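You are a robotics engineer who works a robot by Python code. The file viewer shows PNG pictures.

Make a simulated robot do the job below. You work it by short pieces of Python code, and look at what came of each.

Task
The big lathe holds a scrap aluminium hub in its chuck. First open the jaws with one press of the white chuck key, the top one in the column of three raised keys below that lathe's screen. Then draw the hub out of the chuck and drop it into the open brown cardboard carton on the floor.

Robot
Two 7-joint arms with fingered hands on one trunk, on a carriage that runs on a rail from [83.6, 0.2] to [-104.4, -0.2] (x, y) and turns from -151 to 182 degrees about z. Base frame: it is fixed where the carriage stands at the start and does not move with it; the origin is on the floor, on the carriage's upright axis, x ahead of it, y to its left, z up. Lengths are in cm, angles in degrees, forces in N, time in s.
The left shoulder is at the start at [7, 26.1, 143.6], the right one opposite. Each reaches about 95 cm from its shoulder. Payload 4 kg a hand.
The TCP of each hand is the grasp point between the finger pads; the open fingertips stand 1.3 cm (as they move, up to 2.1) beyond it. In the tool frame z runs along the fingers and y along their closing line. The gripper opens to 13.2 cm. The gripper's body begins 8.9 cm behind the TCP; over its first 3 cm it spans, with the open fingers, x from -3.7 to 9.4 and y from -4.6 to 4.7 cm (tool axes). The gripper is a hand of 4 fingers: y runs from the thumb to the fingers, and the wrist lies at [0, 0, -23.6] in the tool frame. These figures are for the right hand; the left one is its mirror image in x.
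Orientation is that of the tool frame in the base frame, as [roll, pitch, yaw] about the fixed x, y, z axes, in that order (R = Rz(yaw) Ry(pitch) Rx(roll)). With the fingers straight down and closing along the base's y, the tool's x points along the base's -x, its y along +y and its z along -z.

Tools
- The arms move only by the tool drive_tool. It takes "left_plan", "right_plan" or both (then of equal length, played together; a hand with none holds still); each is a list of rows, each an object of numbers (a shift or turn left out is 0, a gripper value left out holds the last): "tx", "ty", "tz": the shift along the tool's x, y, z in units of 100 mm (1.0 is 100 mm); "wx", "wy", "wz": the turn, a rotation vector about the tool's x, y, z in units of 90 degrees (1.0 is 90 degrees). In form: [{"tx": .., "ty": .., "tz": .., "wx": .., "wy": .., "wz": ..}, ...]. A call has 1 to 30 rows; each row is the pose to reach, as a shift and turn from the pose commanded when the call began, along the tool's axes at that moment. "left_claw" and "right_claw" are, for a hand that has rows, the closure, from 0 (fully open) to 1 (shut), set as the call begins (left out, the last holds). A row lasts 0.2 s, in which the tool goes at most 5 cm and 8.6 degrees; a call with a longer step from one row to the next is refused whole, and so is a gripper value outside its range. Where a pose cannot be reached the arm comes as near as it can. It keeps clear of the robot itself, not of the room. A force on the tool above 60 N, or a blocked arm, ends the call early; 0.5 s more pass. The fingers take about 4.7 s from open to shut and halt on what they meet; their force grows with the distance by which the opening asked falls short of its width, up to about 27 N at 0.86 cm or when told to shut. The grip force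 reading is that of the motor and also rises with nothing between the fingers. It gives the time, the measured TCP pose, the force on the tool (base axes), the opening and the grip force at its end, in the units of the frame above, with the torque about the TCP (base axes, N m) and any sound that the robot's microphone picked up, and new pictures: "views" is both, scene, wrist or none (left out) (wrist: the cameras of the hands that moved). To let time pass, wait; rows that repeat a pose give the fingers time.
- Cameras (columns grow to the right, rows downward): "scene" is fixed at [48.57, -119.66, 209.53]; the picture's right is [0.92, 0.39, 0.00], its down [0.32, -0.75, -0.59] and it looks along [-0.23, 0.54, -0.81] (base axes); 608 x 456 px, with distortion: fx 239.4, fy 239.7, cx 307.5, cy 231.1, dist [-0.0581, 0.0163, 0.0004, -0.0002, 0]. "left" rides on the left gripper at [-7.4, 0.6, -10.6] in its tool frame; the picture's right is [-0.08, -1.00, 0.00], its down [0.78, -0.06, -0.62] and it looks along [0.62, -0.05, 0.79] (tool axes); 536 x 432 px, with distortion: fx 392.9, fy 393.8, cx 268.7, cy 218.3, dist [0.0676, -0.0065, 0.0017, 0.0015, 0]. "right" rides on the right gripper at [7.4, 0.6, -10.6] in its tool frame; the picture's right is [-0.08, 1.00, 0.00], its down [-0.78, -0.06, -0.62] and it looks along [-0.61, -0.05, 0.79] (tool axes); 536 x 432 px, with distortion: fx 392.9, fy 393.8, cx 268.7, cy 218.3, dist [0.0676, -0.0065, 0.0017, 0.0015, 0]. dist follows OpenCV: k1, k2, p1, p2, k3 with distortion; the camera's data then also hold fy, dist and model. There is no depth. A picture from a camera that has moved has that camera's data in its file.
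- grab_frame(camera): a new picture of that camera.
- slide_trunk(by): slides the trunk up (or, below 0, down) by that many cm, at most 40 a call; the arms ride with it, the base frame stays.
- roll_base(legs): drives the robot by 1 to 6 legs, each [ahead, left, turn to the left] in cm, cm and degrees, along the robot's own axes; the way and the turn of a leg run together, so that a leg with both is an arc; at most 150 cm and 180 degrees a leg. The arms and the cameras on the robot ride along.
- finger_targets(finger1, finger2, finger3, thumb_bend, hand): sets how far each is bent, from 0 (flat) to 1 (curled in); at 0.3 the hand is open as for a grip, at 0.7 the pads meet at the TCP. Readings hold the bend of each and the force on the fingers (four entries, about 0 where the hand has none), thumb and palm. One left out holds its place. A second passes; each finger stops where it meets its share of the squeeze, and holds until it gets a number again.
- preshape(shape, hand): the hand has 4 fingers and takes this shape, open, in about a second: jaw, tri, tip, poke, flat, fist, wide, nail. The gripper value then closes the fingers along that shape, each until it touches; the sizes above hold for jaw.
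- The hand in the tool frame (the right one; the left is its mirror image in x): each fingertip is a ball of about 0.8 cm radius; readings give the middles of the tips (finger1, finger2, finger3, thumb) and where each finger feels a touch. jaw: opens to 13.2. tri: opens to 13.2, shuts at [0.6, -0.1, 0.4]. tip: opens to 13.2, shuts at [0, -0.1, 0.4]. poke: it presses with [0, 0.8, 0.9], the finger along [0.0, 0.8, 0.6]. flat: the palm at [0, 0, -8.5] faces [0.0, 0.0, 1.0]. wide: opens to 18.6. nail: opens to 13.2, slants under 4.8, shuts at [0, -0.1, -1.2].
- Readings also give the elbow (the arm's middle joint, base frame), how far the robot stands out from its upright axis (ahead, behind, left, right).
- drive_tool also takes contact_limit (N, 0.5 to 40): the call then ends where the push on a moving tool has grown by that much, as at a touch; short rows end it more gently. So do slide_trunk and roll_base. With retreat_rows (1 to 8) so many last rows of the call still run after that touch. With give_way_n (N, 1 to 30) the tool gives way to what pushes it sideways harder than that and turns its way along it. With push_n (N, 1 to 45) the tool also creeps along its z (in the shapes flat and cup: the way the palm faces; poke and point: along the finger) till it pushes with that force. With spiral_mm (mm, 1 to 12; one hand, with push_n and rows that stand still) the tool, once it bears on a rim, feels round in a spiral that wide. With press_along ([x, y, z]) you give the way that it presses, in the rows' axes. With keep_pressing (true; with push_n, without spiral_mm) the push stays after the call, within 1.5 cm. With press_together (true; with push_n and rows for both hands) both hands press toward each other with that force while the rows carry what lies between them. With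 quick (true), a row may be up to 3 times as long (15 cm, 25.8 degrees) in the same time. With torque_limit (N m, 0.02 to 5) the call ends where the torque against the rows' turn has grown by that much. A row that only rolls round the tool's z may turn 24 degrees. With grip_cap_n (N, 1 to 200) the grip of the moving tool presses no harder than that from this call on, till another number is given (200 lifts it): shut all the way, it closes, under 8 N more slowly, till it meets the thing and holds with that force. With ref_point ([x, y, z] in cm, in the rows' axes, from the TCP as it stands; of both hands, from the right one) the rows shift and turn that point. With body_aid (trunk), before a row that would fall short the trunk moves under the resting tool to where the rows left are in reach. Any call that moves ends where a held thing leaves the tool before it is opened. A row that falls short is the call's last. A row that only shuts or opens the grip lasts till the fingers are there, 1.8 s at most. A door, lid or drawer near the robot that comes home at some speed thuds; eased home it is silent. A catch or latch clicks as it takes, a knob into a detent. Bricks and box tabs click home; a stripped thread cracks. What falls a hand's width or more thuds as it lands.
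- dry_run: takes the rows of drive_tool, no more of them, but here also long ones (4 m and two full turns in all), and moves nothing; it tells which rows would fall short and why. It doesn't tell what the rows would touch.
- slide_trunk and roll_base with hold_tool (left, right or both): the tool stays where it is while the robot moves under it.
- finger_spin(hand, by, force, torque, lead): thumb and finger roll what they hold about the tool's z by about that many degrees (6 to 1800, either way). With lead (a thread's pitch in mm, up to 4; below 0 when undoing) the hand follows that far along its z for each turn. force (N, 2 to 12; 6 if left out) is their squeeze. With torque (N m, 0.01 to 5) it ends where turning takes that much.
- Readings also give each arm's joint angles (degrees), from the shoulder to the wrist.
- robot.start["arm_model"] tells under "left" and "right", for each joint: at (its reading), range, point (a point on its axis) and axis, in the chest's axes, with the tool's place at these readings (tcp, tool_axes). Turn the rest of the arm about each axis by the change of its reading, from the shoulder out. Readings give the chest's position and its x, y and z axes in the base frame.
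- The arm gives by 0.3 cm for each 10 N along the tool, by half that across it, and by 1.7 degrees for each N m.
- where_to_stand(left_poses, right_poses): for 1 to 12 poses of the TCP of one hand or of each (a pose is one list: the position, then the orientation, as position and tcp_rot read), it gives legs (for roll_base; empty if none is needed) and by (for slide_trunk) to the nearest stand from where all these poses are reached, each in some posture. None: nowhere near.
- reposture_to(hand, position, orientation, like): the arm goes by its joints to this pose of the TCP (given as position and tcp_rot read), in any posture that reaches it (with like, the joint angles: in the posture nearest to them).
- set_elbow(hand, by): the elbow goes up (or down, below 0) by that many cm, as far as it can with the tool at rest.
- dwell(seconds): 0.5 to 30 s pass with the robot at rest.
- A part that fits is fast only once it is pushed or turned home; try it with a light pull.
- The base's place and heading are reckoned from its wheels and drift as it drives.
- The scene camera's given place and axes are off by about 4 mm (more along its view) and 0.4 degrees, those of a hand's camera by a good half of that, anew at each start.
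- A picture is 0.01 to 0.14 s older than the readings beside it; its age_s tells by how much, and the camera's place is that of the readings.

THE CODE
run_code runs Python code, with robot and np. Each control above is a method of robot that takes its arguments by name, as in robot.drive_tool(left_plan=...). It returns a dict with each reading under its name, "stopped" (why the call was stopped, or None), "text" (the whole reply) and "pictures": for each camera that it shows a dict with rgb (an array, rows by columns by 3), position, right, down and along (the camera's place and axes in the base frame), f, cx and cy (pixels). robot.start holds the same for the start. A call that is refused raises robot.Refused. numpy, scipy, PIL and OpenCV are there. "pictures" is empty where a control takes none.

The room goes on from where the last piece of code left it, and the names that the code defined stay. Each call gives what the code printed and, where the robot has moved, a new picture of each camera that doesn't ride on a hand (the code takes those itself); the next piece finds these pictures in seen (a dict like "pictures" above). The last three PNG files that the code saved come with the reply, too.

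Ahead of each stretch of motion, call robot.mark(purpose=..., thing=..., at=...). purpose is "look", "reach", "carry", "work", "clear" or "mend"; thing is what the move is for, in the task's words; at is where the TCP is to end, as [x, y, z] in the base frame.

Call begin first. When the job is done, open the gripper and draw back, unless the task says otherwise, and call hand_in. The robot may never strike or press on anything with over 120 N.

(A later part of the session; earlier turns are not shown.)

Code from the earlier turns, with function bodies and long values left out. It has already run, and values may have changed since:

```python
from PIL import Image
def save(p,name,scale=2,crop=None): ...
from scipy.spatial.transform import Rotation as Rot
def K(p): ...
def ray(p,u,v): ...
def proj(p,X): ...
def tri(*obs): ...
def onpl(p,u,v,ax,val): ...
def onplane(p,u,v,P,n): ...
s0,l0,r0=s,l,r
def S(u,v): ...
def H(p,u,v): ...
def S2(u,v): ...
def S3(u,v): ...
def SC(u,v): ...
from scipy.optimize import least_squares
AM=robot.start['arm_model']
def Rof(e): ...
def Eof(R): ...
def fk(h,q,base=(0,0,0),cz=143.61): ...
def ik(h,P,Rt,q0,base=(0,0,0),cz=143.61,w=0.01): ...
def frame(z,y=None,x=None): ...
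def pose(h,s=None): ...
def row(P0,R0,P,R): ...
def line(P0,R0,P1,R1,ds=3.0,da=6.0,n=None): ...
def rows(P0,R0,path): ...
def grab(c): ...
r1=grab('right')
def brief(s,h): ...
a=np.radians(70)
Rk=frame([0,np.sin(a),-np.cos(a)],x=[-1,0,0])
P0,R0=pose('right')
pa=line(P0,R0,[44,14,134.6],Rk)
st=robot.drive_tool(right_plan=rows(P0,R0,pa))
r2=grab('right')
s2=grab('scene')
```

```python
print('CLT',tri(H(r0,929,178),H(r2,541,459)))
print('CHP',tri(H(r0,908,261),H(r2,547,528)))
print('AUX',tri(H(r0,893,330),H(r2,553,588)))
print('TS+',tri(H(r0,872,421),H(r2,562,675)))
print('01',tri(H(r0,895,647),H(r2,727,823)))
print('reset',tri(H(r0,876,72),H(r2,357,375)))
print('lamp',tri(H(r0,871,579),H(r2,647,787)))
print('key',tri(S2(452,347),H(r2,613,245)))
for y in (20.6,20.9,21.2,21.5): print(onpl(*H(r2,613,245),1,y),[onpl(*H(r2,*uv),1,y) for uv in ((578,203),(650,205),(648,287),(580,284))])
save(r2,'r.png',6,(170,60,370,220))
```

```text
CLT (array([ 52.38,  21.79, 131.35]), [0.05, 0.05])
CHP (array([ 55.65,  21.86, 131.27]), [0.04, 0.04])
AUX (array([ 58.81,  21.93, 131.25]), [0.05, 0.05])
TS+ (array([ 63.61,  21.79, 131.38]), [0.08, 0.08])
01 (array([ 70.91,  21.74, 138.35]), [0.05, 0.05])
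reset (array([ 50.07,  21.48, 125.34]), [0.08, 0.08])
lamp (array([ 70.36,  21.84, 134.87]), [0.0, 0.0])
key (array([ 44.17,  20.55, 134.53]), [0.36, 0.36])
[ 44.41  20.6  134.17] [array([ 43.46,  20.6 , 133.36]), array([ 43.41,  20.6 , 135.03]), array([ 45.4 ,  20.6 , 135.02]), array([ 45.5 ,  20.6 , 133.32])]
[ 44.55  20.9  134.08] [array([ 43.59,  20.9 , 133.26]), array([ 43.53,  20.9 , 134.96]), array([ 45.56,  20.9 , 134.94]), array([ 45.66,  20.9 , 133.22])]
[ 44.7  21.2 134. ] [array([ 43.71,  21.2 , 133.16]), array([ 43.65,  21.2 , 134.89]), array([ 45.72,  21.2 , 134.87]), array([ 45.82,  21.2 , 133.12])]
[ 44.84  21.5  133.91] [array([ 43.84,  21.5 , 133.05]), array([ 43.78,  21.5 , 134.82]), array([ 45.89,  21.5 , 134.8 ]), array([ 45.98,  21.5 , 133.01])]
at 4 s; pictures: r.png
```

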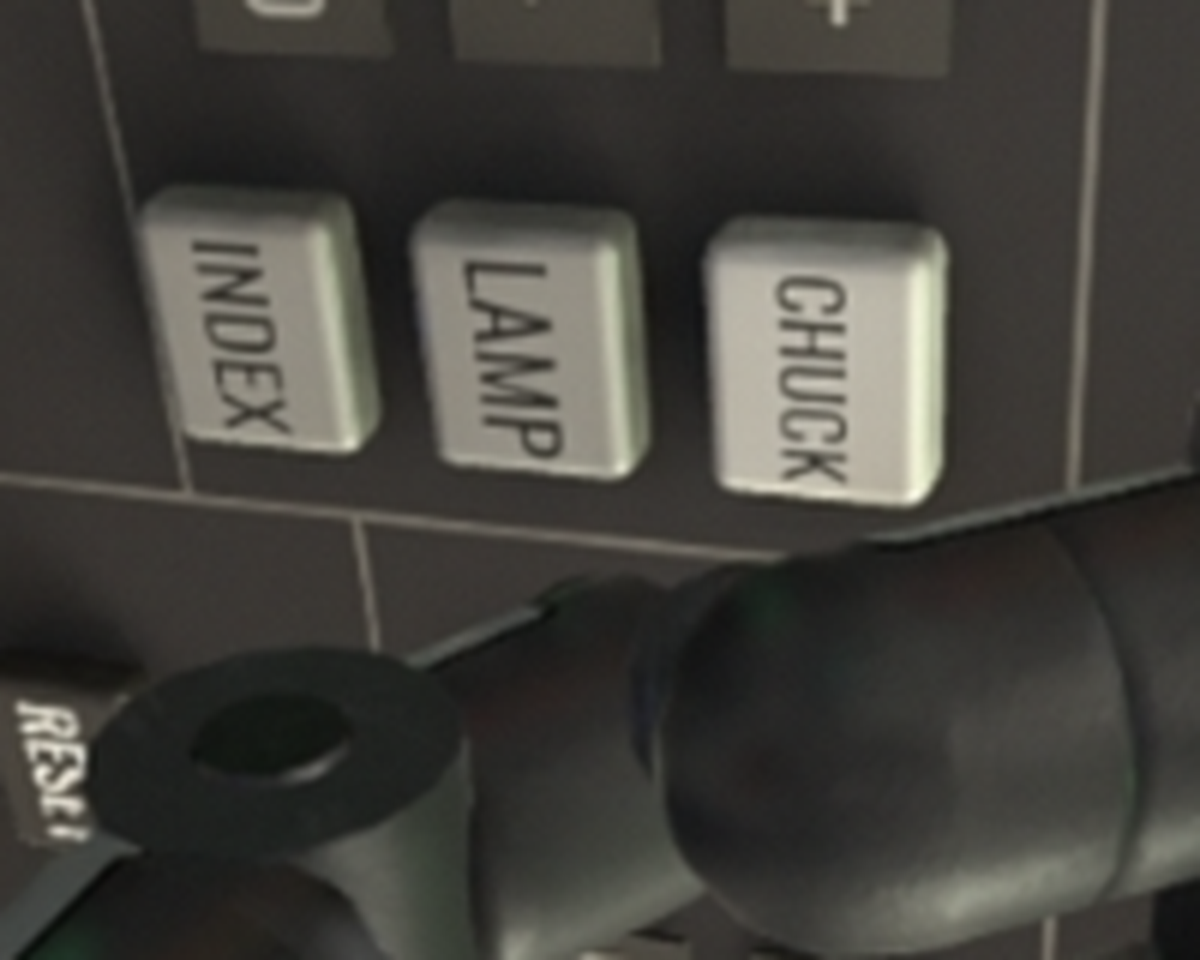

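```python
def tip(h,i,s=None):
    s=s or st;P,R=pose(h,s);return P+R@np.array(s[h+'_fingertips'][i])
print(st['right_fingertips'],tip('right',3))
P0,R0=pose('right')
P1=P0+np.array([44.6,19.3,134.05])-tip('right',3)
robot.mark(purpose='reach',thing='white chuck key',at=P1.tolist())
st=robot.drive_tool(right_plan=rows(P0,R0,line(P0,R0,P1,R0,n=4)))
brief(st,'right');print(tip('right',3))
r3=grab('right');save(r3,'r.png')
def avg(c,n=6):
    ps=[grab(c) for _ in range(n)];p=dict(ps[-1]);p['rgb']=np.mean([q['rgb'] for q in ps],0).round().astype(np.uint8);return p
s3=avg('scene');save(s3,'s.png',14,(255,65,315,115))
print(proj(r3,[[44.65,21.1,133.95],tip('right',3)])*2+.5)
```

```text
[[2.28, 1.13, -3.36], [-0.03, 1.01, -3.22], [-2.3, 1.09, -3.33], [-0.04, -0.05, 0.37]] [ 43.98  14.2  134.59]
stopped: None t 5.9
  position [44.62, 19.01, 134.23]
  tcp_rot [110.0, -0.1, -179.8]
  force [0.8, 0.7, 0.9]
  ft_torque [0.0, 0.0, -0.03]
  finger_gap 0.0
  grasp_force 0.2
  finger forces [0.0, 0.0, 0.1, 0.0, 0.1, 0.1]
  joint angles [69.0, 19.3, -74.6, 124.2, 62.2, -38.7, 15.5]
  elbow [40.89, -35.68, 131.25]
 base [0.02, 0.25, 0.2] chest [-0.05, 0.01, 143.57]
{"right joints allow a turn about the tool's z of": [180.0, -330.0]}
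[ 44.66  19.34 134.06]
[[566.64 326.62]
 [540.02 379.59]]
at 6 s; pictures: scene, r.png, s.png
```

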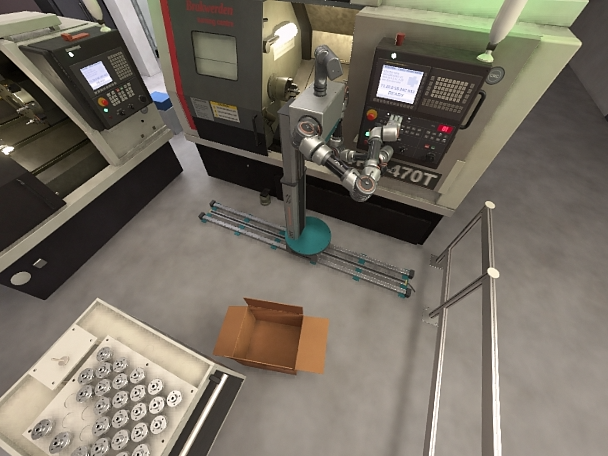

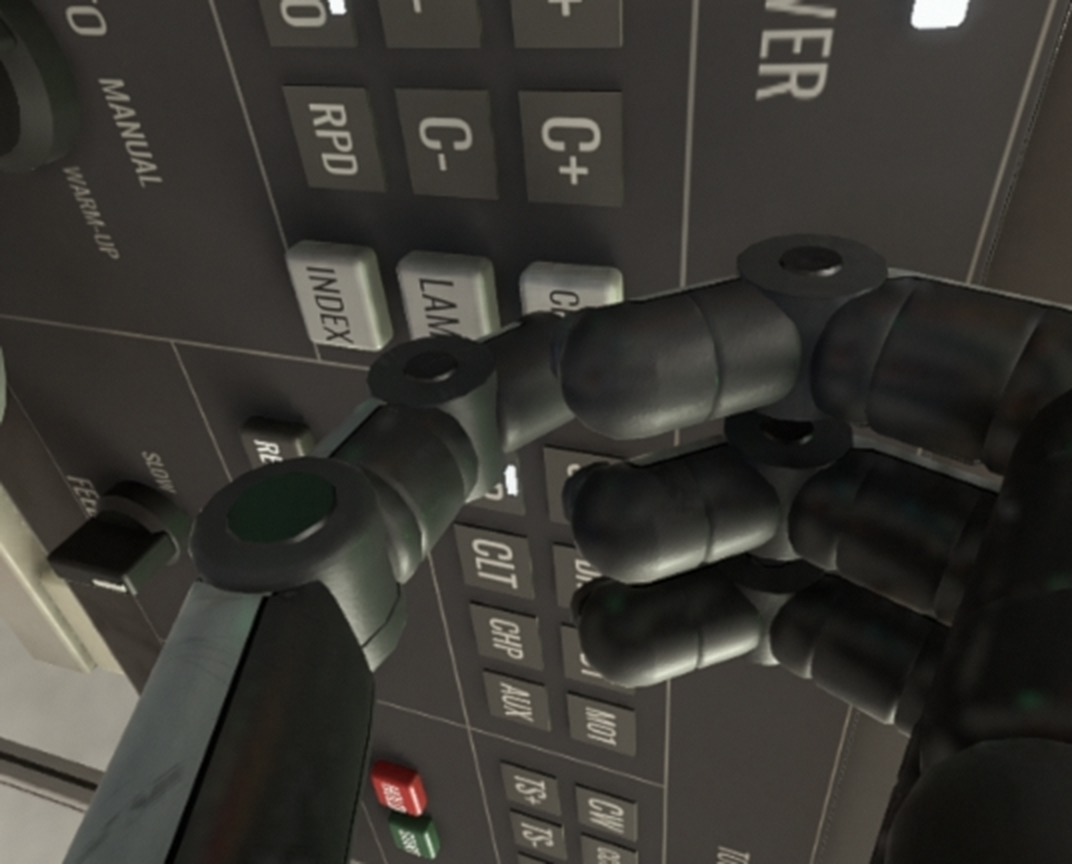

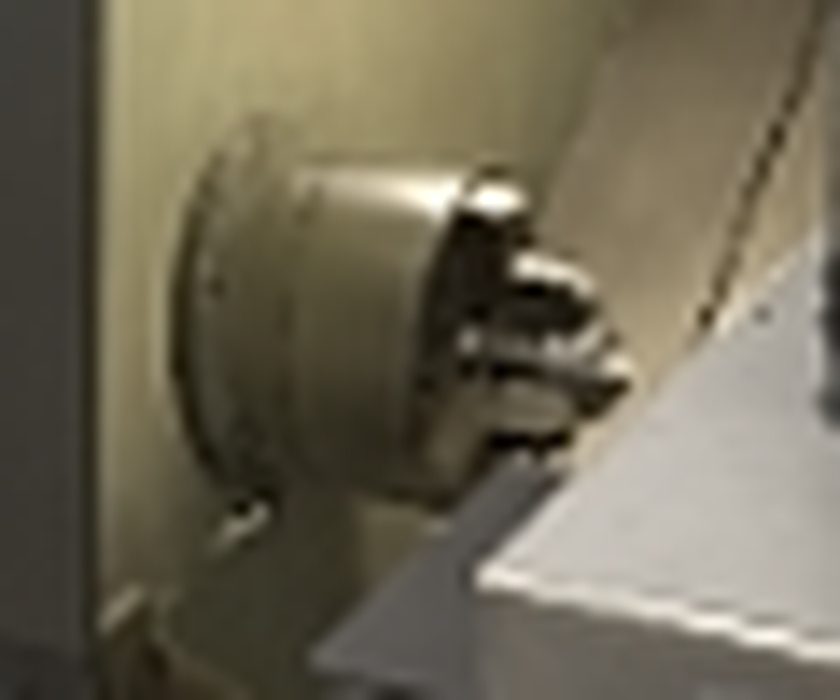

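```python
print('index',tri(H(r2,420,232),H(r3,328,305)))
P0,R0=pose('right')
ds=[0.4,0.7,0.9,1.05,1.2,1.35,1.5,1.65,1.8,1.95,2.1,2.25]+[1.0,-1.0,-3.0]
robot.mark(purpose='work',thing='white chuck key',at=(P0+[0,1.4,0]).tolist())
st=robot.drive_tool(right_plan=rows(P0,R0,[(P0+[0,d,0],R0) for d in ds]),contact_limit=8,retreat_rows=3)
print(st['text'])
r4=grab('right');save(r4,'r.png')
s4=avg('scene')
def side(ps,crop,scale,name):
    ims=[np.array(Image.fromarray(p['rgb']).crop(crop).resize(((crop[2]-crop[0])*scale,(crop[3]-crop[1])*scale),Image.LANCZOS)) for p in ps]
    Image.fromarray(np.hstack(ims)).save(name)
side([s3,s4],(262,70,307,110),14,'s.png');side([s3,s4],(365,55,435,125),9,'s2.png')
```

```text
index (array([ 44.54,  20.7 , 129.05]), [0.01, 0.01])
clock: 9.1
left_position: [44.9, 16.34, 93.7]
left_tcp_rot: [-179.9, -0.1, -179.9]
left_force: [0.7, 0.6, 0.3]
left_ft_torque: [-0.01, -0.04, -0.02]
left_finger_gap: 13.17
left_grasp_force: 0.1
left_shape: jaw
left_bend: [0.3, 0.3, 0.3, 0.3]
left_finger forces: [0.0, 0.1, 0.0, 0.0, 0.1, 0.1]
left_fingertips: [[-2.29, 7.42, 0.51], [-0.08, 7.45, 0.48], [2.33, 7.4, 0.48], [0.06, -7.58, 0.37]]
left_joint angles: [4.5, -9.3, -18.0, 106.2, -8.0, -113.2, 105.6]
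left_elbow: [12.68, 19.04, 107.35]
right_position: [44.51, 15.06, 134.13]
right_tcp_rot: [109.8, 0.0, -179.9]
right_force: [-0.2, 0.3, 0.8]
right_ft_torque: [0.0, -0.03, 0.02]
right_finger_gap: 0.0
right_grasp_force: 0.1
right_shape: poke
right_bend: [0.8, 0.8, 0.8, 0.35]
right_finger forces: [0.0, 0.0, 0.1, 0.0, 0.0, 0.0]
right_fingertips: [[2.28, 1.13, -3.36], [-0.03, 1.01, -3.22], [-2.3, 1.09, -3.33], [-0.12, 0.0, 0.29]]
right_joint angles: [68.8, 25.8, -73.5, 128.6, 66.0, -37.7, 13.1]
right_elbow: [39.76, -39.79, 131.52]
right joints allow a turn about the tool's z of: [180.0, -330.0]
a touch in row 9; it went on from row 13
trunk travel left (down, up): [-91.3, 2.7]
robot x, y, heading: [0.02, 0.25, 0.2]
stands out: [104.6, 125.4, 32.7, 46.7]
chest position: [-0.07, -0.02, 143.57]
chest axes: [[1.0, 0.0, 0.0001], [0.0, 1.0, 0.0002], [-0.0001, -0.0002, 1.0]]
heard: click
at 9 s; pictures: scene, r.png, s.png, s2.png
```

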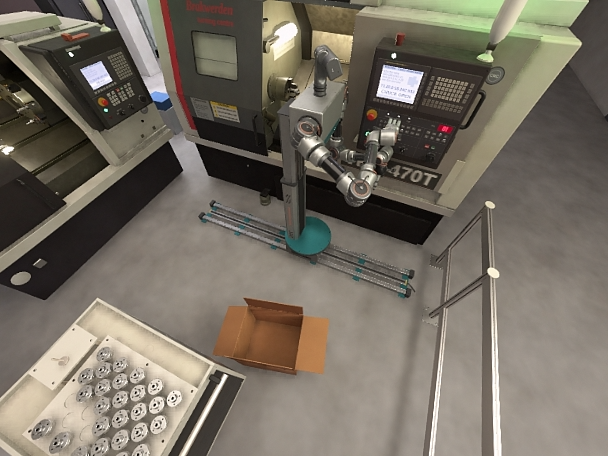

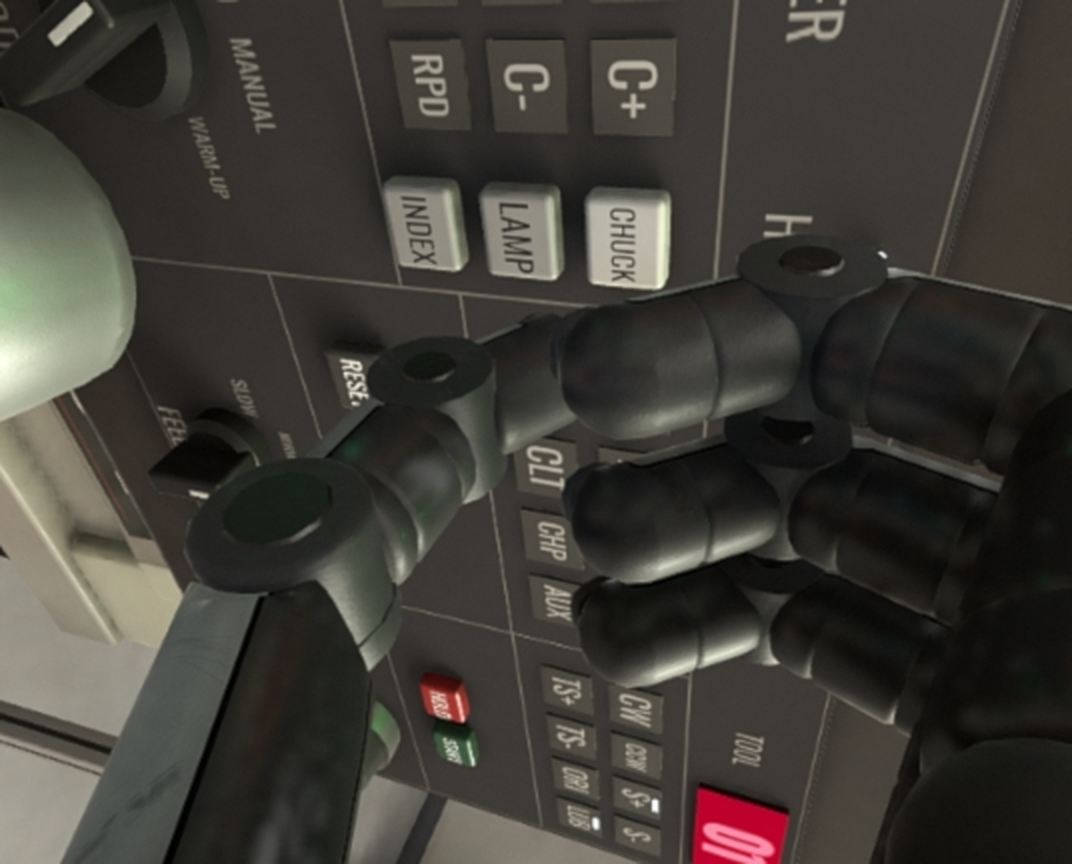

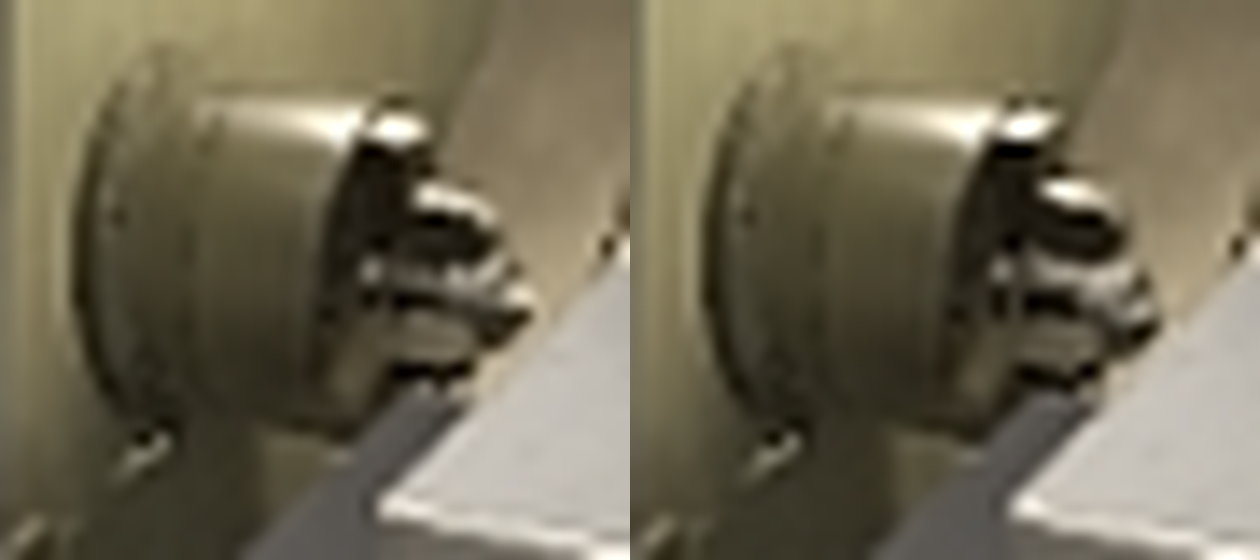

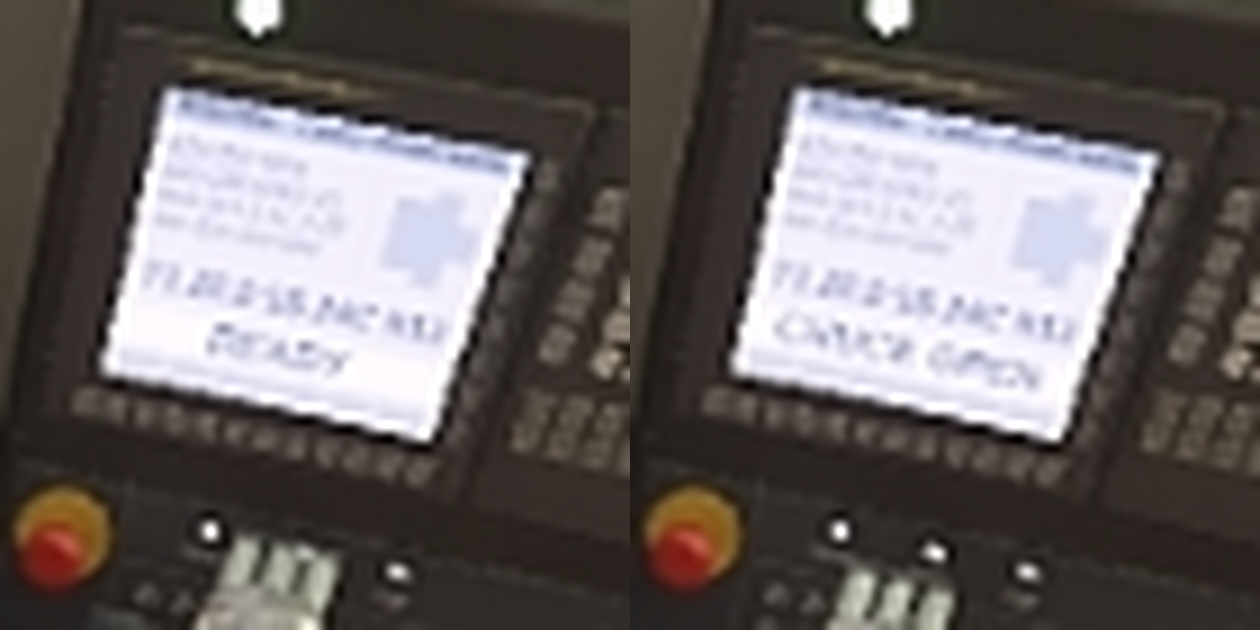

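```python
Rb=frame([-1,0,0],y=[0,0,-1])
PL,RL=pose('left');PR,RR=pose('right')
RL1=Rof([0,0,-45])@RL;PL1=np.array([42,9,93.5])
pl=line(PL,RL,PL1,RL1,n=7);pr=line(PR,RR,[45,7,135],RR,n=7)
print(robot.dry_run(left_plan=rows(PL,RL,pl),right_plan=rows(PR,RR,pr))['text'])
q=np.array(st['left_joint angles'])
for P,R in pl: q,e=ik('left',P,R,q)
print(q,e,fk('left',q)[2][[3,5]])
q1=q.copy()
def wpath(P0,R0,P1,R1,via=None,n=20):
    # path of the wrist (bezier), tool turning evenly
    W0=P0-23.6*R0[:,2];W1=np.array(P1)-23.6*R1[:,2];rv=Rot.from_matrix(R0.T@R1).as_rotvec();out=[]
    V=(W0+W1)/2 if via is None else np.array(via,float)
    for k in range(1,n+1):
        t=k/n;R=R0@Rot.from_rotvec(rv*t).as_matrix();W=(1-t)**2*W0+2*t*(1-t)*V+t*t*W1
        out.append((W+23.6*R[:,2],R))
    return out
def sim(h,path,q,base,cz=143.6,every=2):
    for i,(P,R) in enumerate(path):
        q,e=ik(h,P,R,q,base,cz);pts=fk(h,q,base,cz)[2]
        if i%every==every-1 or i==len(path)-1: print(i,'q',q.round(),'e%.2f'%e,'el',pts[3].round(),'wr',pts[5].round(),'tcp',P.round())
    return q
for x0 in (-25,-32):
    print(x0)
    Ps=PL1+[x0,0,0]
    pa=wpath(Ps,RL1,[-32,52,120],Rb,via=[0,30,115])+line(np.array([-32,52,120.]),Rb,[-33,72,119],Rb,n=4)+line(np.array([-33,72,119.]),Rb,[-44,72,119],Rb,n=2)
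    sim('left',pa,q1,(x0,0,0))
print(robot.where_to_stand(left_poses=[[7,-92,22]+list(Eof(frame([0,-.6,-.8],y=[1,0,0])))])['text'])
print('wall',[onpl(s0,273.6,87.9,0,x) for x in (-58,-62,-66)])
print('disc',[onpl(*H(l0,645,358),2,z) for z in (10,15,20,25)],[onpl(*H(l0,463,365),2,z) for z in (15,20)])
```

```text
every row is in reach
left fingertips at the last pose, as now bent (base frame): [[48.8, 12.7, 93.1], [47.2, 14.3, 93.1], [45.6, 15.9, 93.1], [36.6, 3.7, 93.2]]
right fingertips at the last pose, as now bent (base frame): [[42.8, 4.3, 137.2], [45.1, 4.3, 137.2], [47.4, 4.3, 137.2], [45.1, 7.3, 134.9]]
[   4.72   -3.46  -35.37  107.61    0.02 -113.57   80.62] 0.0007085654820954454 [[ 12.6   22.05 106.87]
 [ 42.06   9.   117.13]]
-25
1 q [   7.   16.  -46.  121.   28. -115.   99.] e0.01 el [-11.  35. 108.] wr [ 14.  13. 117.] tcp [10. 12. 93.]
3 q [   3.   26.  -45.  129.   42. -115.  102.] e0.00 el [-14.  40. 109.] wr [ 11.  17. 117.] tcp [ 4. 15. 94.]
5 q [  -2.   34.  -41.  136.   54. -115.  101.] e0.00 el [-17.  45. 111.] wr [  8.  22. 117.] tcp [-3. 18. 96.]
7 q [ -10.   41.  -34.  141.   65. -115.   98.] e0.00 el [-20.  49. 114.] wr [  5.  26. 117.] tcp [-9. 22. 98.]
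9 q [ -18.   48.  -25.  144.   77. -115.   92.] e0.34 el [-23.  53. 118.] wr [  2.  30. 116.] tcp [-14.  26. 100.]
11 q [ -28.   56.  -16.  144.   88. -115.   85.] e1.13 el [-26.  56. 123.] wr [  0.  35. 116.] tcp [-19.  31. 104.]
13 q [ -36.   75.  -15.  144.   99. -102.   74.] e1.21 el [-22.  62. 133.] wr [ -2.  39. 116.] tcp [-24.  36. 107.]
15 q [-43.  98. -20. 144. 107. -86.  58.] e0.65 el [-13.  63. 145.] wr [ -4.  44. 118.] tcp [-27.  41. 111.]
17 q [-43. 111. -31. 143. 110. -81.  43.] e0.01 el [ -8.  61. 150.] wr [ -7.  48. 119.] tcp [-30.  46. 116.]
19 q [-43. 117. -39. 140. 111. -84.  30.] e0.00 el [ -6.  60. 153.] wr [ -8.  52. 120.] tcp [-32.  52. 120.]
21 q [-43. 118. -47. 125. 108. -83.  13.] e0.00 el [ -6.  60. 154.] wr [ -9.  62. 120.] tcp [-32.  62. 120.]
23 q [-44. 114. -49. 106. 106. -85.  -3.] e0.00 el [ -7.  61. 152.] wr [ -9.  72. 119.] tcp [-33.  72. 119.]
25 q [-47. 111. -62. 108. 100. -69.  -1.] e0.00 el [ -9.  62. 150.] wr [-20.  72. 119.] tcp [-44.  72. 119.]
-32
1 q [   9.   16.  -45.  119.   28. -115.   98.] e0.01 el [-17.  34. 108.] wr [  8.  13. 117.] tcp [ 4. 12. 93.]
3 q [   7.   25.  -45.  126.   44. -115.  101.] e0.00 el [-19.  40. 109.] wr [  6.  17. 117.] tcp [-1. 15. 94.]
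5 q [   3.   33.  -41.  132.   57. -115.  100.] e0.00 el [-21.  45. 111.] wr [  4.  22. 117.] tcp [-6. 18. 96.]
7 q [  -1.   41.  -36.  136.   70. -115.   98.] e0.00 el [-23.  49. 114.] wr [  2.  26. 117.] tcp [-11.  22.  98.]
9 q [  -7.   49.  -29.  139.   83. -115.   94.] e0.00 el [-25.  53. 118.] wr [  0.  30. 117.] tcp [-16.  26. 100.]
11 q [ -13.   58.  -23.  140.   95. -114.   87.] e0.00 el [-27.  57. 123.] wr [ -1.  35. 117.] tcp [-20.  31. 104.]
13 q [ -21.   69.  -17.  140.  105. -113.   78.] e0.01 el [-27.  60. 129.] wr [ -3.  39. 118.] tcp [-24.  36. 107.]
15 q [ -31.   84.  -13.  139.  113. -107.   65.] e0.01 el [-25.  63. 138.] wr [ -5.  43. 118.] tcp [-27.  41. 111.]
17 q [ -31.  101.  -23.  137.  118. -101.   48.] e0.01 el [-20.  63. 147.] wr [ -7.  48. 119.] tcp [-30.  46. 116.]
19 q [ -30.  110.  -32.  135.  118. -103.   33.] e0.00 el [-17.  62. 152.] wr [ -8.  52. 120.] tcp [-32.  52. 120.]
21 q [ -31.  112.  -40.  120.  111. -102.   15.] e0.00 el [-17.  61. 153.] wr [ -9.  62. 120.] tcp [-32.  62. 120.]
23 q [ -33.  109.  -43.  102.  104. -103.   -1.] e0.00 el [-17.  62. 151.] wr [ -9.  72. 119.] tcp [-33.  72. 119.]
25 q [-35. 111. -60. 107. 101. -84.  -1.] e0.00 el [-17.  62. 152.] wr [-20.  72. 119.] tcp [-44.  72. 119.]
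legs: None
by: None
wall [array([-58.  ,  59.48, 122.84]), array([-62.  ,  66.21, 119.59]), array([-66.  ,  72.93, 116.34])]
disc [array([-6.26, -2.88, 10.  ]), array([-3.16, -1.83, 15.  ]), array([-0.05, -0.78, 20.  ]), array([ 3.05,  0.27, 25.  ])] [array([-6.15, 22.44, 15.  ]), array([-2.88, 22.13, 20.  ])]
at 9 s; pictures: scene
```

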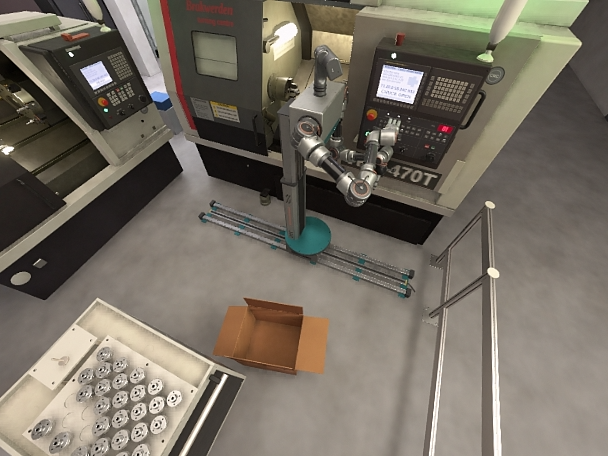

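```python
def yz(o1,o2):
    (a,d),(b,e)=ray(*o1),ray(*o2)
    t=np.linalg.solve(np.array([d[1:],-e[1:]]).T,(b-a)[1:]);return a+d*t[0],b+e*t[1]
print('sill bottom',yz(S(890,868),H(l0,25,0)),yz(S(20,622),H(l0,275,850)))
print('sill top',yz(S(897,838),H(l0,210,790)),yz(S(20,598),H(l0,210,790)))
save(l0,'l.png',5,(30,250,210,432))
save(s4,'s.png',8,(235,110,365,200))
for p in ([7,-92,22],[7,-88,30],[7,-88,45]):
  for h in ('left','right'):
    print(p,h,robot.where_to_stand(**{h+'_poses':[p+list(Eof(frame([0,-.6,-.8],y=[1,0,0])))]})['text'].replace('\n',' '))
Ra=frame([-1,0,0],y=[0,0,1])
print(robot.where_to_stand(right_poses=[[-42,67,119]+list(Eof(Ra)),[-32,67,119]+list(Eof(Ra))])['text'])
print(robot.where_to_stand(left_poses=[[-42,67,119]+list(Eof(Rb)),[-32,67,119]+list(Eof(Rb))])['text'])
```

```text
sill bottom (array([110.83,  42.52,  57.62]), array([42.05, 42.52, 57.62])) (array([-103.12,   42.27,   55.91]), array([-54.92,  42.27,  55.91]))
sill top (array([107.52,  40.37,  67.89]), array([-17.66,  40.37,  67.89])) (array([-102.4 ,   43.92,   62.34]), array([-28.28,  43.92,  62.34]))
[7, -92, 22] left legs: None by: None
[7, -92, 22] right legs: [] by: -80.0
[7, -88, 30] left legs: None by: None
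[7, -88, 30] right legs: [] by: -70.0
[7, -88, 45] left legs: [[-7.73, -0.02, 0.0], [0.0, 0.0, -90.0]] by: -80.0
[7, -88, 45] right legs: [] by: -50.0
legs: [[-37.73, -0.09, 0.0], [0.0, 0.0, 90.0]]
by: -20.0
legs: []
by: 0.0
at 9 s; pictures: scene, l.png, s.png
```

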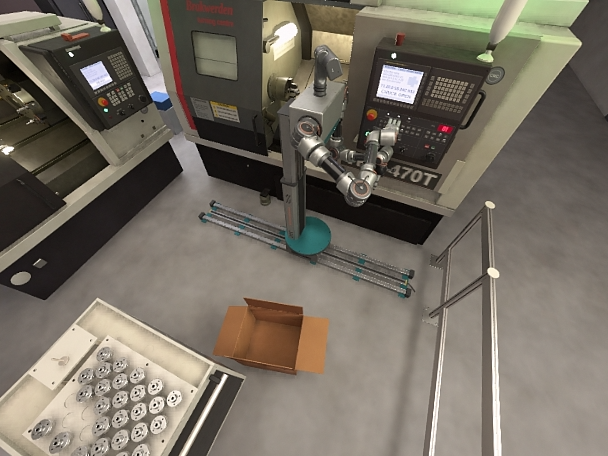

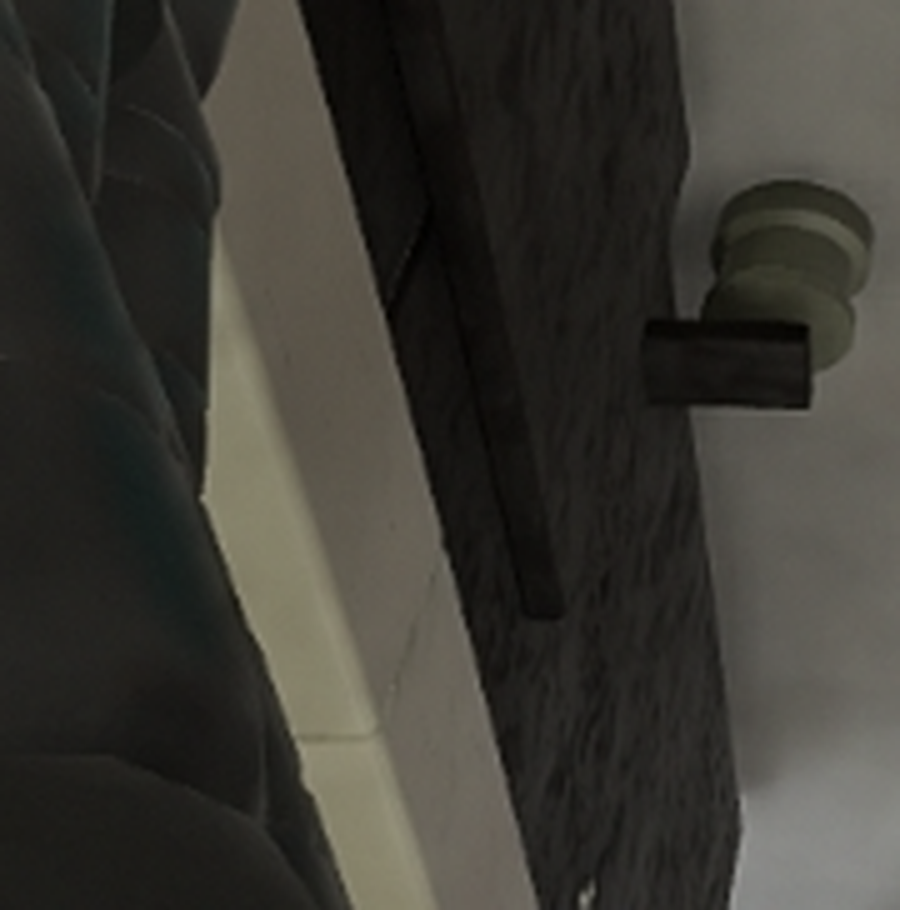

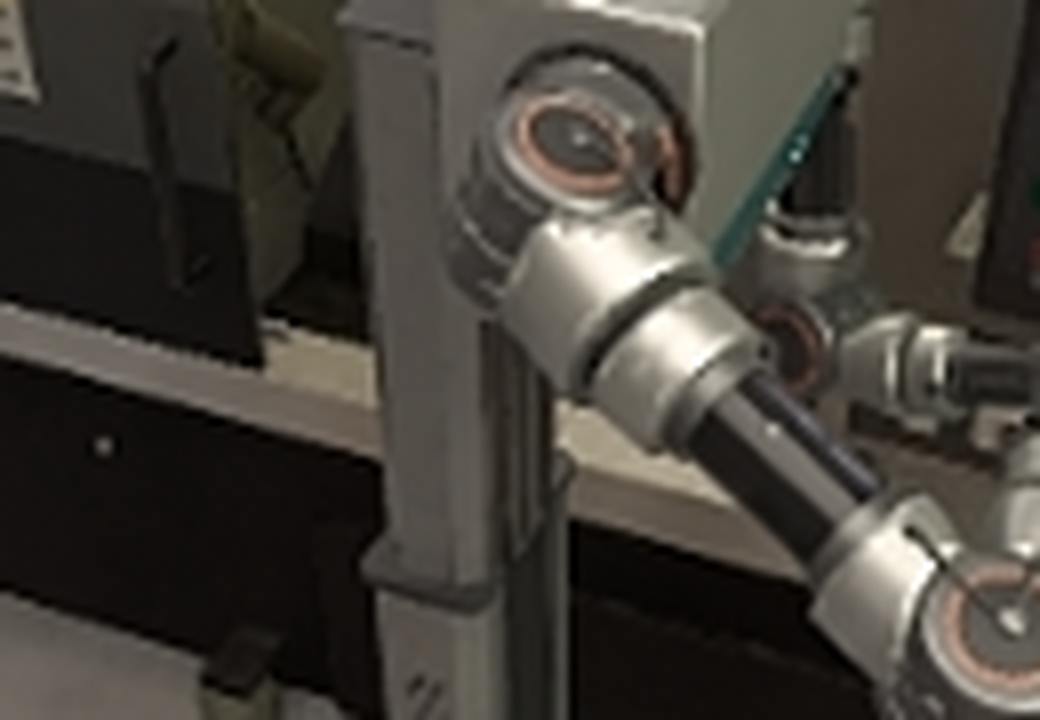

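```python
def ease(n):
    v=np.minimum(np.minimum(np.arange(1,n+1),np.arange(n,0,-1)),2.5);return np.cumsum(v)/v.sum()
def bez(P0,R0,pts,R1,n):
    C=np.array([P0]+[np.array(p,float) for p in pts]);rv=Rot.from_matrix(R0.T@R1).as_rotvec()
    def B(t):
        Q=C.copy()
        while len(Q)>1: Q=(1-t)*Q[:-1]+t*Q[1:]
        return Q[0]
    ts=np.linspace(0,1,201);X=np.array([B(t) for t in ts]);L=np.r_[0,np.cumsum(np.linalg.norm(np.diff(X,axis=0),axis=1))]
    return [(B(np.interp(u*L[-1],L,ts)),R0@Rot.from_rotvec(rv*u).as_matrix()) for u in ease(n)]
def azf(a): a=np.radians(a);return frame([np.cos(a),np.sin(a),0],y=[0,0,1])
PL,RL=pose('left');PR,RR=pose('right')
pl=bez(PL,RL,[[43,8,93.7],[30,9,93.7]],RL,13)
pr=bez(PR,RR,[[46,-8,134],[47,-17,121]],azf(58),13)
print(robot.dry_run(left_plan=rows(PL,RL,pl),right_plan=rows(PR,RR,pr))['text'])
ql=sim('left',pl,np.array(st['left_joint angles']),(0,0,0))
qr=sim('right',pr,np.array(st['right_joint angles']),(0,0,0))
b=(-42,0,100);P,R,pts,_=fk('right',qr,b);print(P,pts[[1,3,5]],fk('left',ql,b)[0])
pa=bez(P,R,[[-28,58,120],[-32,67,119]],Ra,8)+line(np.array([-32,67,119.]),Ra,[-42,67,119],Ra,n=2)
sim('right',pa,qr,b)
```

```text
every row is in reach
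left fingertips at the last pose, as now bent (base frame): [[32.3, 16.5, 93.2], [30.0, 16.5, 93.2], [27.7, 16.5, 93.2], [30.0, 1.5, 93.3]]
right fingertips at the last pose, as now bent (base frame): [[43.3, -18.6, 122.2], [45.2, -19.9, 122.2], [47.2, -21.1, 122.2], [47.2, -16.8, 121.1]]
1 q [   4.  -11.  -20.  106.   -9. -113.  107.] e0.00 el [ 12.  18. 107.] wr [ 44.  15. 117.] tcp [44. 15. 94.]
3 q [   1.  -13.  -23.  107.  -12. -112.  109.] e0.00 el [ 11.  17. 108.] wr [ 43.  12. 117.] tcp [42. 12. 94.]
5 q [  -3.  -14.  -26.  109.  -14. -112.  111.] e0.00 el [  8.  16. 108.] wr [ 40.  10. 117.] tcp [40. 10. 94.]
7 q [  -7.  -14.  -29.  113.  -17. -112.  112.] e0.00 el [  5.  16. 108.] wr [ 37.   9. 117.] tcp [37.  9. 94.]
9 q [ -12.  -13.  -31.  116.  -19. -112.  112.] e0.00 el [  2.  16. 108.] wr [ 34.   9. 117.] tcp [34.  9. 94.]
11 q [ -17.  -12.  -34.  120.  -20. -111.  113.] e0.00 el [ -1.  16. 108.] wr [ 31.   9. 117.] tcp [31.  9. 94.]
12 q [ -18.  -12.  -34.  121.  -21. -111.  113.] e0.00 el [ -1.  17. 108.] wr [ 30.   9. 117.] tcp [30.  9. 94.]
1 q [ 65.  32. -72. 133.  62. -36.  15.] e0.00 el [ 37. -43. 130.] wr [ 43. -11. 141.] tcp [ 45.  11. 134.]
3 q [ 58.  42. -68. 140.  56. -32.  16.] e0.00 el [ 33. -49. 129.] wr [ 42. -18. 139.] tcp [ 45.   5. 133.]
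5 q [ 49.  53. -65. 143.  51. -25.  15.] e0.00 el [ 26. -54. 128.] wr [ 40. -24. 136.] tcp [ 46.  -1. 132.]
7 q [ 37.  63. -61. 144.  45. -14.  15.] e0.01 el [ 20. -58. 129.] wr [ 38. -29. 133.] tcp [ 46.  -7. 130.]
9 q [ 19.  68. -51. 141.  39.  -3.  13.] e0.01 el [ 14. -60. 129.] wr [ 36. -34. 128.] tcp [ 47. -12. 126.]
11 q [  3.  67. -42. 136.  38.   6.   9.] e0.01 el [ 10. -60. 127.] wr [ 35. -37. 122.] tcp [ 47. -16. 122.]
12 q [  0.  67. -41. 135.  38.   8.   7.] e0.00 el [ 10. -60. 127.] wr [ 34. -37. 121.] tcp [ 47. -17. 121.]
[-33.42  49.24 121.01] [[-17.5   11.43 143.61]
 [ 15.    19.7  127.09]
 [-11.51  40.39 121.01]] [-56.07  27.98  93.71]
1 q [ 20.  71. -59. 125.  27.  20.  23.] e0.02 el [ 15.  24. 131.] wr [ -9.  45. 121.] tcp [-32.  52. 121.]
3 q [ 39.  67. -75. 105.  11.  36.  44.] e0.01 el [ 13.  29. 131.] wr [ -7.  53. 120.] tcp [-30.  58. 120.]
5 q [ 51.  58. -82.  85.   4.  52.  55.] e0.01 el [  9.  34. 130.] wr [ -7.  62. 119.] tcp [-31.  64. 119.]
7 q [ 56.  50. -86.  71.   3.  61.  58.] e0.00 el [  5.  38. 129.] wr [ -8.  67. 119.] tcp [-32.  67. 119.]
9 q [ 57.  42. -86.  73.   2.  50.  59.] e0.00 el [  0.  40. 128.] wr [-18.  67. 119.] tcp [-42.  67. 119.]
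at 9 s; pictures: scene
```

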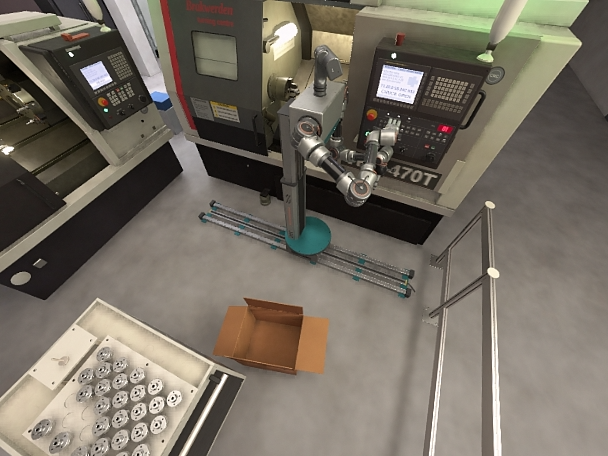

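```python
def ik_el(h,P,Rt,q0,E,base=(0,0,0),cz=143.61):
    rg=np.array(AM[h]['range'])
    def f(q):
        p,R,pts,_=fk(h,q,base,cz)
        return np.r_[p-P,30*Rot.from_matrix(R@Rt.T).as_rotvec(),0.03*(pts[3]-E)]
    so=least_squares(f,q0,bounds=(rg[:,0],rg[:,1]));return so.x,np.linalg.norm(so.fun[:6])
Pv=np.array([47,-17,121.]);Rv=azf(58)
qv,e=ik_el('right',Pv,Rv,np.array([0,20,0,125,90,-60,0.]),np.array([2,-39,108]))
print(qv,e,fk('right',qv)[2][[3,5]])
q0=np.array(st['right_joint angles'])
for t in np.linspace(0,1,9):
    P,R,pts,_=fk('right',q0+(qv-q0)*t);print(P.round(),R[:,2],pts[3].round(),pts[5].round())
b=(-42,0,100);P,R,pts,_=fk('right',qv,b);print(P,pts[[1,3,5]])
pa=bez(P,R,[[-28,58,120],[-32,67,119]],Ra,8)+line(np.array([-32,67,119.]),Ra,[-42,67,119],Ra,n=2)
sim('right',pa,qv,b)
```

```text
[-12.6   19.14   8.44 138.72  86.92 -56.32 -45.68] 0.00035016515804437814 [[  2.38 -38.76 108.73]
 [ 34.48 -37.04 121.  ]]
[ 45.  15. 134.] [-0.    0.94 -0.34] [ 40. -40. 132.] [ 45.  -7. 142.]
[ 44.  14. 136.] [-0.01  0.97 -0.23] [ 38. -39. 127.] [ 45.  -9. 141.]
[ 45.  12. 137.] [ 0.01  0.99 -0.13] [ 34. -39. 122.] [ 45. -12. 140.]
[ 47.   9. 136.] [ 0.06  1.   -0.04] [ 31. -39. 118.] [ 45. -15. 137.]
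[ 48.   5. 135.] [0.13 0.99 0.03] [ 26. -39. 114.] [ 45. -19. 134.]
[ 49.  -0. 133.] [0.23 0.97 0.07] [ 21. -39. 111.] [ 44. -23. 131.]
[ 50.  -5. 129.] [0.33 0.94 0.08] [ 15. -39. 109.] [ 42. -28. 127.]
[ 49. -11. 125.] [0.43 0.9  0.06] [  9. -39. 108.] [ 39. -32. 124.]
[ 47. -17. 121.] [0.53 0.85 0.  ] [  2. -39. 109.] [ 34. -37. 121.]
[-33.42  49.24 121.  ] [[-17.5   11.43 143.61]
 [ -4.24   9.08 108.73]
 [-11.51  40.39 121.  ]]
1 q [ -6.  22.  10. 130.  96. -61. -50.] e0.00 el [ -3.  13. 109.] wr [ -9.  45. 121.] tcp [-32.  52. 121.]
3 q [  6.  25.   9. 114. 105. -70. -56.] e0.01 el [ -3.  21. 111.] wr [ -7.  53. 120.] tcp [-30.  58. 120.]
5 q [ 20.  25.   5.  95. 109. -79. -63.] e0.01 el [ -4.  28. 113.] wr [ -7.  62. 119.] tcp [-31.  64. 119.]
7 q [ 29.  23.   1.  83. 109. -85. -67.] e0.00 el [ -6.  33. 115.] wr [ -8.  67. 119.] tcp [-32.  67. 119.]
9 q [ 30.  15.  -5.  85. 102. -77. -65.] e0.00 el [-12.  34. 114.] wr [-18.  67. 119.] tcp [-42.  67. 119.]
at 9 s; pictures: none, as the robot has not moved
```

```python
robot.mark(purpose='clear',thing='white chuck key',at=Pv.tolist())
st=robot.reposture_to(hand='right',position=Pv.tolist(),orientation=Eof(Rv).tolist(),like=qv.tolist())
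brief(st,'right')
assert st['stopped'] is None
PL,RL=pose('left');PR,RR=pose('right')
pl=bez(PL,RL,[[43,8,93.7],[30,9,93.7]],RL,8)
robot.mark(purpose='clear',thing="lathe's control panel",at=[30,9,93.7])
st=robot.drive_tool(left_plan=rows(PL,RL,pl))
brief(st,'left')
assert st['stopped'] is None and st['left_position'][1]<10
robot.mark(purpose='reach',thing='scrap aluminium hub',at=[5,-17,121])
st=robot.preshape(shape='jaw',hand='right')
st=robot.roll_base(legs=[[-42,0,0]])
print(st['text'])
s5=avg('scene');save(s5,'s.png',5,(200,0,420,220))
```

```text
stopped: None t 11.8
  position [47.02, -16.94, 120.94]
  tcp_rot [90.1, 0.2, 148.0]
  force [-0.2, -0.2, -0.2]
  ft_torque [-0.03, 0.03, -0.01]
  finger_gap 0.0
  grasp_force 0.0
  finger forces [0.0, 0.0, 0.0, 0.0, 0.0, 0.0]
  joint angles [-5.3, 63.1, -18.9, 138.1, 113.0, -9.5, -58.5]
  elbow [8.47, -59.04, 125.5]
 base [0.02, 0.25, 0.2] chest [0.06, -0.05, 143.64]
{}
stopped: None t 13.8
  position [29.98, 9.08, 93.67]
  tcp_rot [-179.9, 0.0, -179.9]
  force [0.4, 0.1, 0.1]
  ft_torque [0.01, 0.0, -0.03]
  finger_gap 13.17
  grasp_force 0.3
  finger forces [0.1, 0.1, 0.1, 0.1, 0.1, 0.0]
  joint angles [-15.9, -7.7, -37.1, 121.6, -16.8, -112.2, 118.3]
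  elbow [-0.7, 19.39, 107.44]
 base [0.02, 0.25, 0.2] chest [0.05, -0.03, 143.67]
{"left joints allow a turn about the tool's z of": [360.0, 0.0]}
clock: 18.5
left_position: [-12.11, 8.99, 93.64]
left_tcp_rot: [-180.0, 0.0, 179.8]
left_force: [-0.9, -0.4, 0.5]
left_ft_torque: [0.0, -0.02, 0.01]
left_finger_gap: 13.17
left_grasp_force: 0.0
left_shape: jaw
left_bend: [0.3, 0.3, 0.3, 0.3]
left_finger forces: [0.0, 0.0, 0.1, 0.0, 0.0, 0.1]
left_fingertips: [[-2.29, 7.42, 0.51], [-0.08, 7.45, 0.48], [2.33, 7.4, 0.48], [0.06, -7.58, 0.37]]
left_joint angles: [-14.8, -5.7, -38.5, 121.9, -14.7, -113.0, 120.9]
left_elbow: [-41.8, 20.43, 107.15]
right_position: [4.86, -17.06, 121.02]
right_tcp_rot: [90.2, 0.0, 147.9]
right_force: [0.5, 0.4, 0.0]
right_ft_torque: [0.01, 0.03, 0.01]
right_finger_gap: 13.16
right_grasp_force: 0.1
right_shape: jaw
right_bend: [0.3, 0.3, 0.3, 0.3]
right_finger forces: [0.1, 0.1, 0.1, 0.0, 0.1, 0.0]
right_fingertips: [[2.36, 7.42, 0.46], [0.07, 7.46, 0.5], [-2.3, 7.38, 0.53], [0.0, -7.69, 0.3]]
right_joint angles: [-5.3, 62.9, -18.9, 138.1, 113.0, -9.6, -58.4]
right_elbow: [-33.93, -59.07, 125.5]
trunk travel left (down, up): [-91.3, 2.7]
robot x, y, heading: [-41.75, 0.02, -0.0]
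stands out: [146.7, 83.4, 32.4, 67.1]
chest position: [-42.0, 0.07, 143.56]
chest axes: [[1.0, -0.0026, -0.0001], [0.0026, 1.0, -0.0002], [0.0001, 0.0002, 1.0]]
at 18 s; pictures: scene, s.png
```

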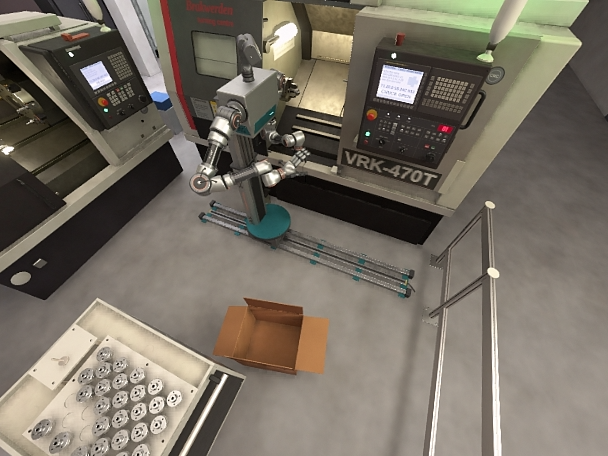

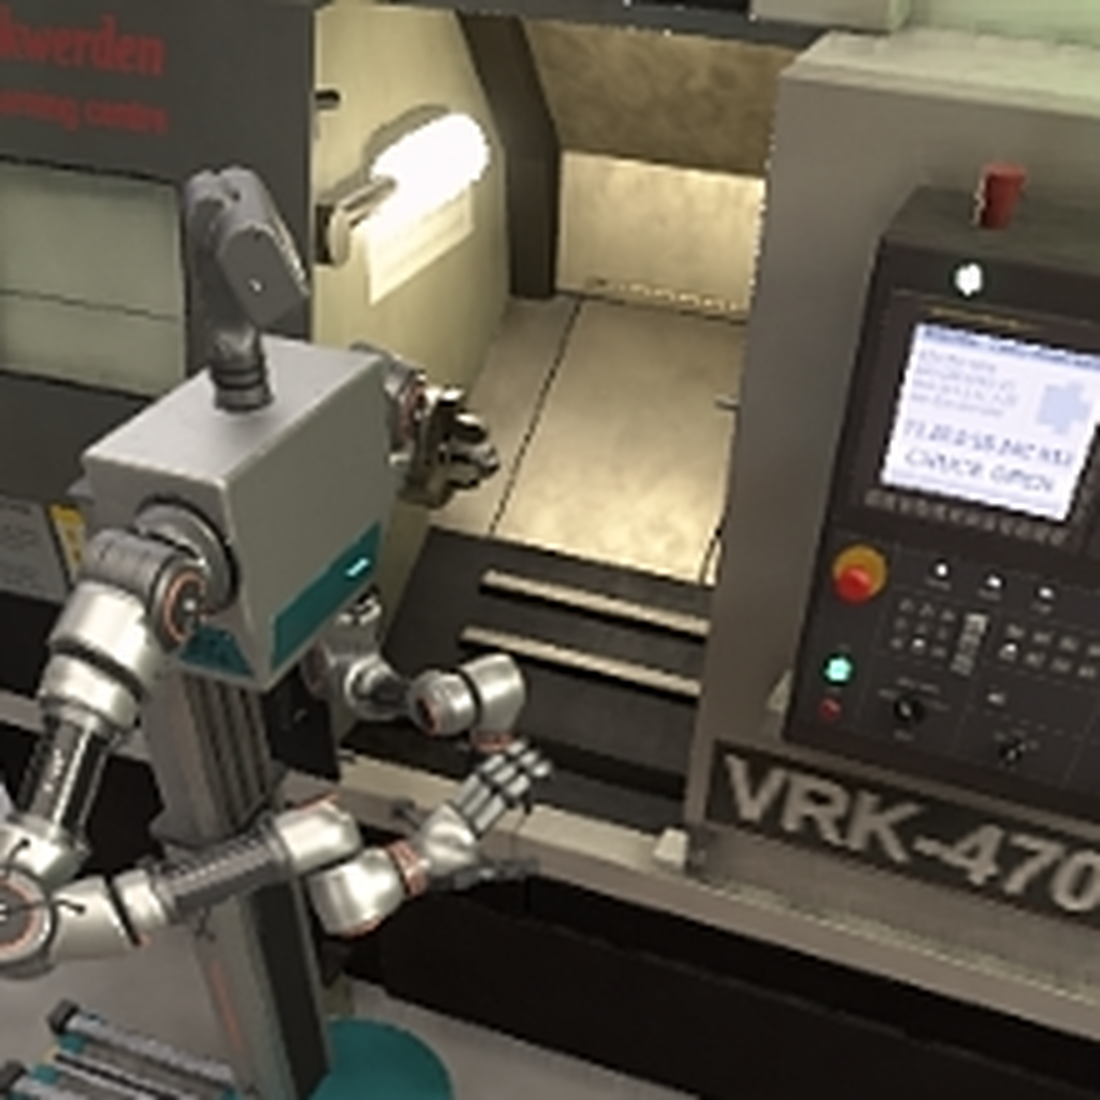

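```python
robot.mark(purpose='reach',thing='scrap aluminium hub',at=st['right_position'])
st=robot.set_elbow(hand='right',by=-16)
print(st['text'])
```

```text
clock: 20.2
left_position: [-12.12, 8.97, 93.63]
left_tcp_rot: [-180.0, 0.0, 179.8]
left_force: [-0.3, -0.2, -0.4]
left_ft_torque: [0.01, 0.02, -0.03]
left_finger_gap: 13.17
left_grasp_force: 0.0
left_shape: jaw
left_bend: [0.3, 0.3, 0.3, 0.3]
left_finger forces: [0.0, 0.1, 0.0, 0.0, 0.1, 0.0]
left_fingertips: [[-2.29, 7.42, 0.51], [-0.08, 7.45, 0.48], [2.33, 7.4, 0.48], [0.06, -7.58, 0.37]]
left_joint angles: [-14.8, -5.7, -38.5, 121.9, -14.7, -112.9, 120.9]
left_elbow: [-42.26, 20.3, 107.19]
right_position: [4.85, -17.11, 121.0]
right_tcp_rot: [90.2, 0.0, 147.9]
right_force: [-0.2, -0.8, 0.4]
right_ft_torque: [0.01, -0.01, 0.01]
right_finger_gap: 13.16
right_grasp_force: 0.0
right_shape: jaw
right_bend: [0.3, 0.3, 0.3, 0.3]
right_finger forces: [0.0, 0.0, 0.0, 0.0, 0.0, 0.0]
right_fingertips: [[2.36, 7.42, 0.46], [0.07, 7.46, 0.5], [-2.3, 7.38, 0.53], [0.0, -7.69, 0.3]]
right_joint angles: [-13.1, 22.3, 6.9, 138.8, 87.4, -52.8, -45.4]
right_elbow: [-40.01, -40.69, 109.14]
trunk travel left (down, up): [-91.3, 2.7]
robot x, y, heading: [-41.75, 0.02, -0.0]
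stands out: [146.7, 83.4, 32.4, 47.6]
chest position: [-42.01, 0.02, 143.58]
chest axes: [[1.0, -0.0026, 0.0], [0.0026, 1.0, 0.0001], [0.0, -0.0001, 1.0]]
at 20 s; pictures: scene
```

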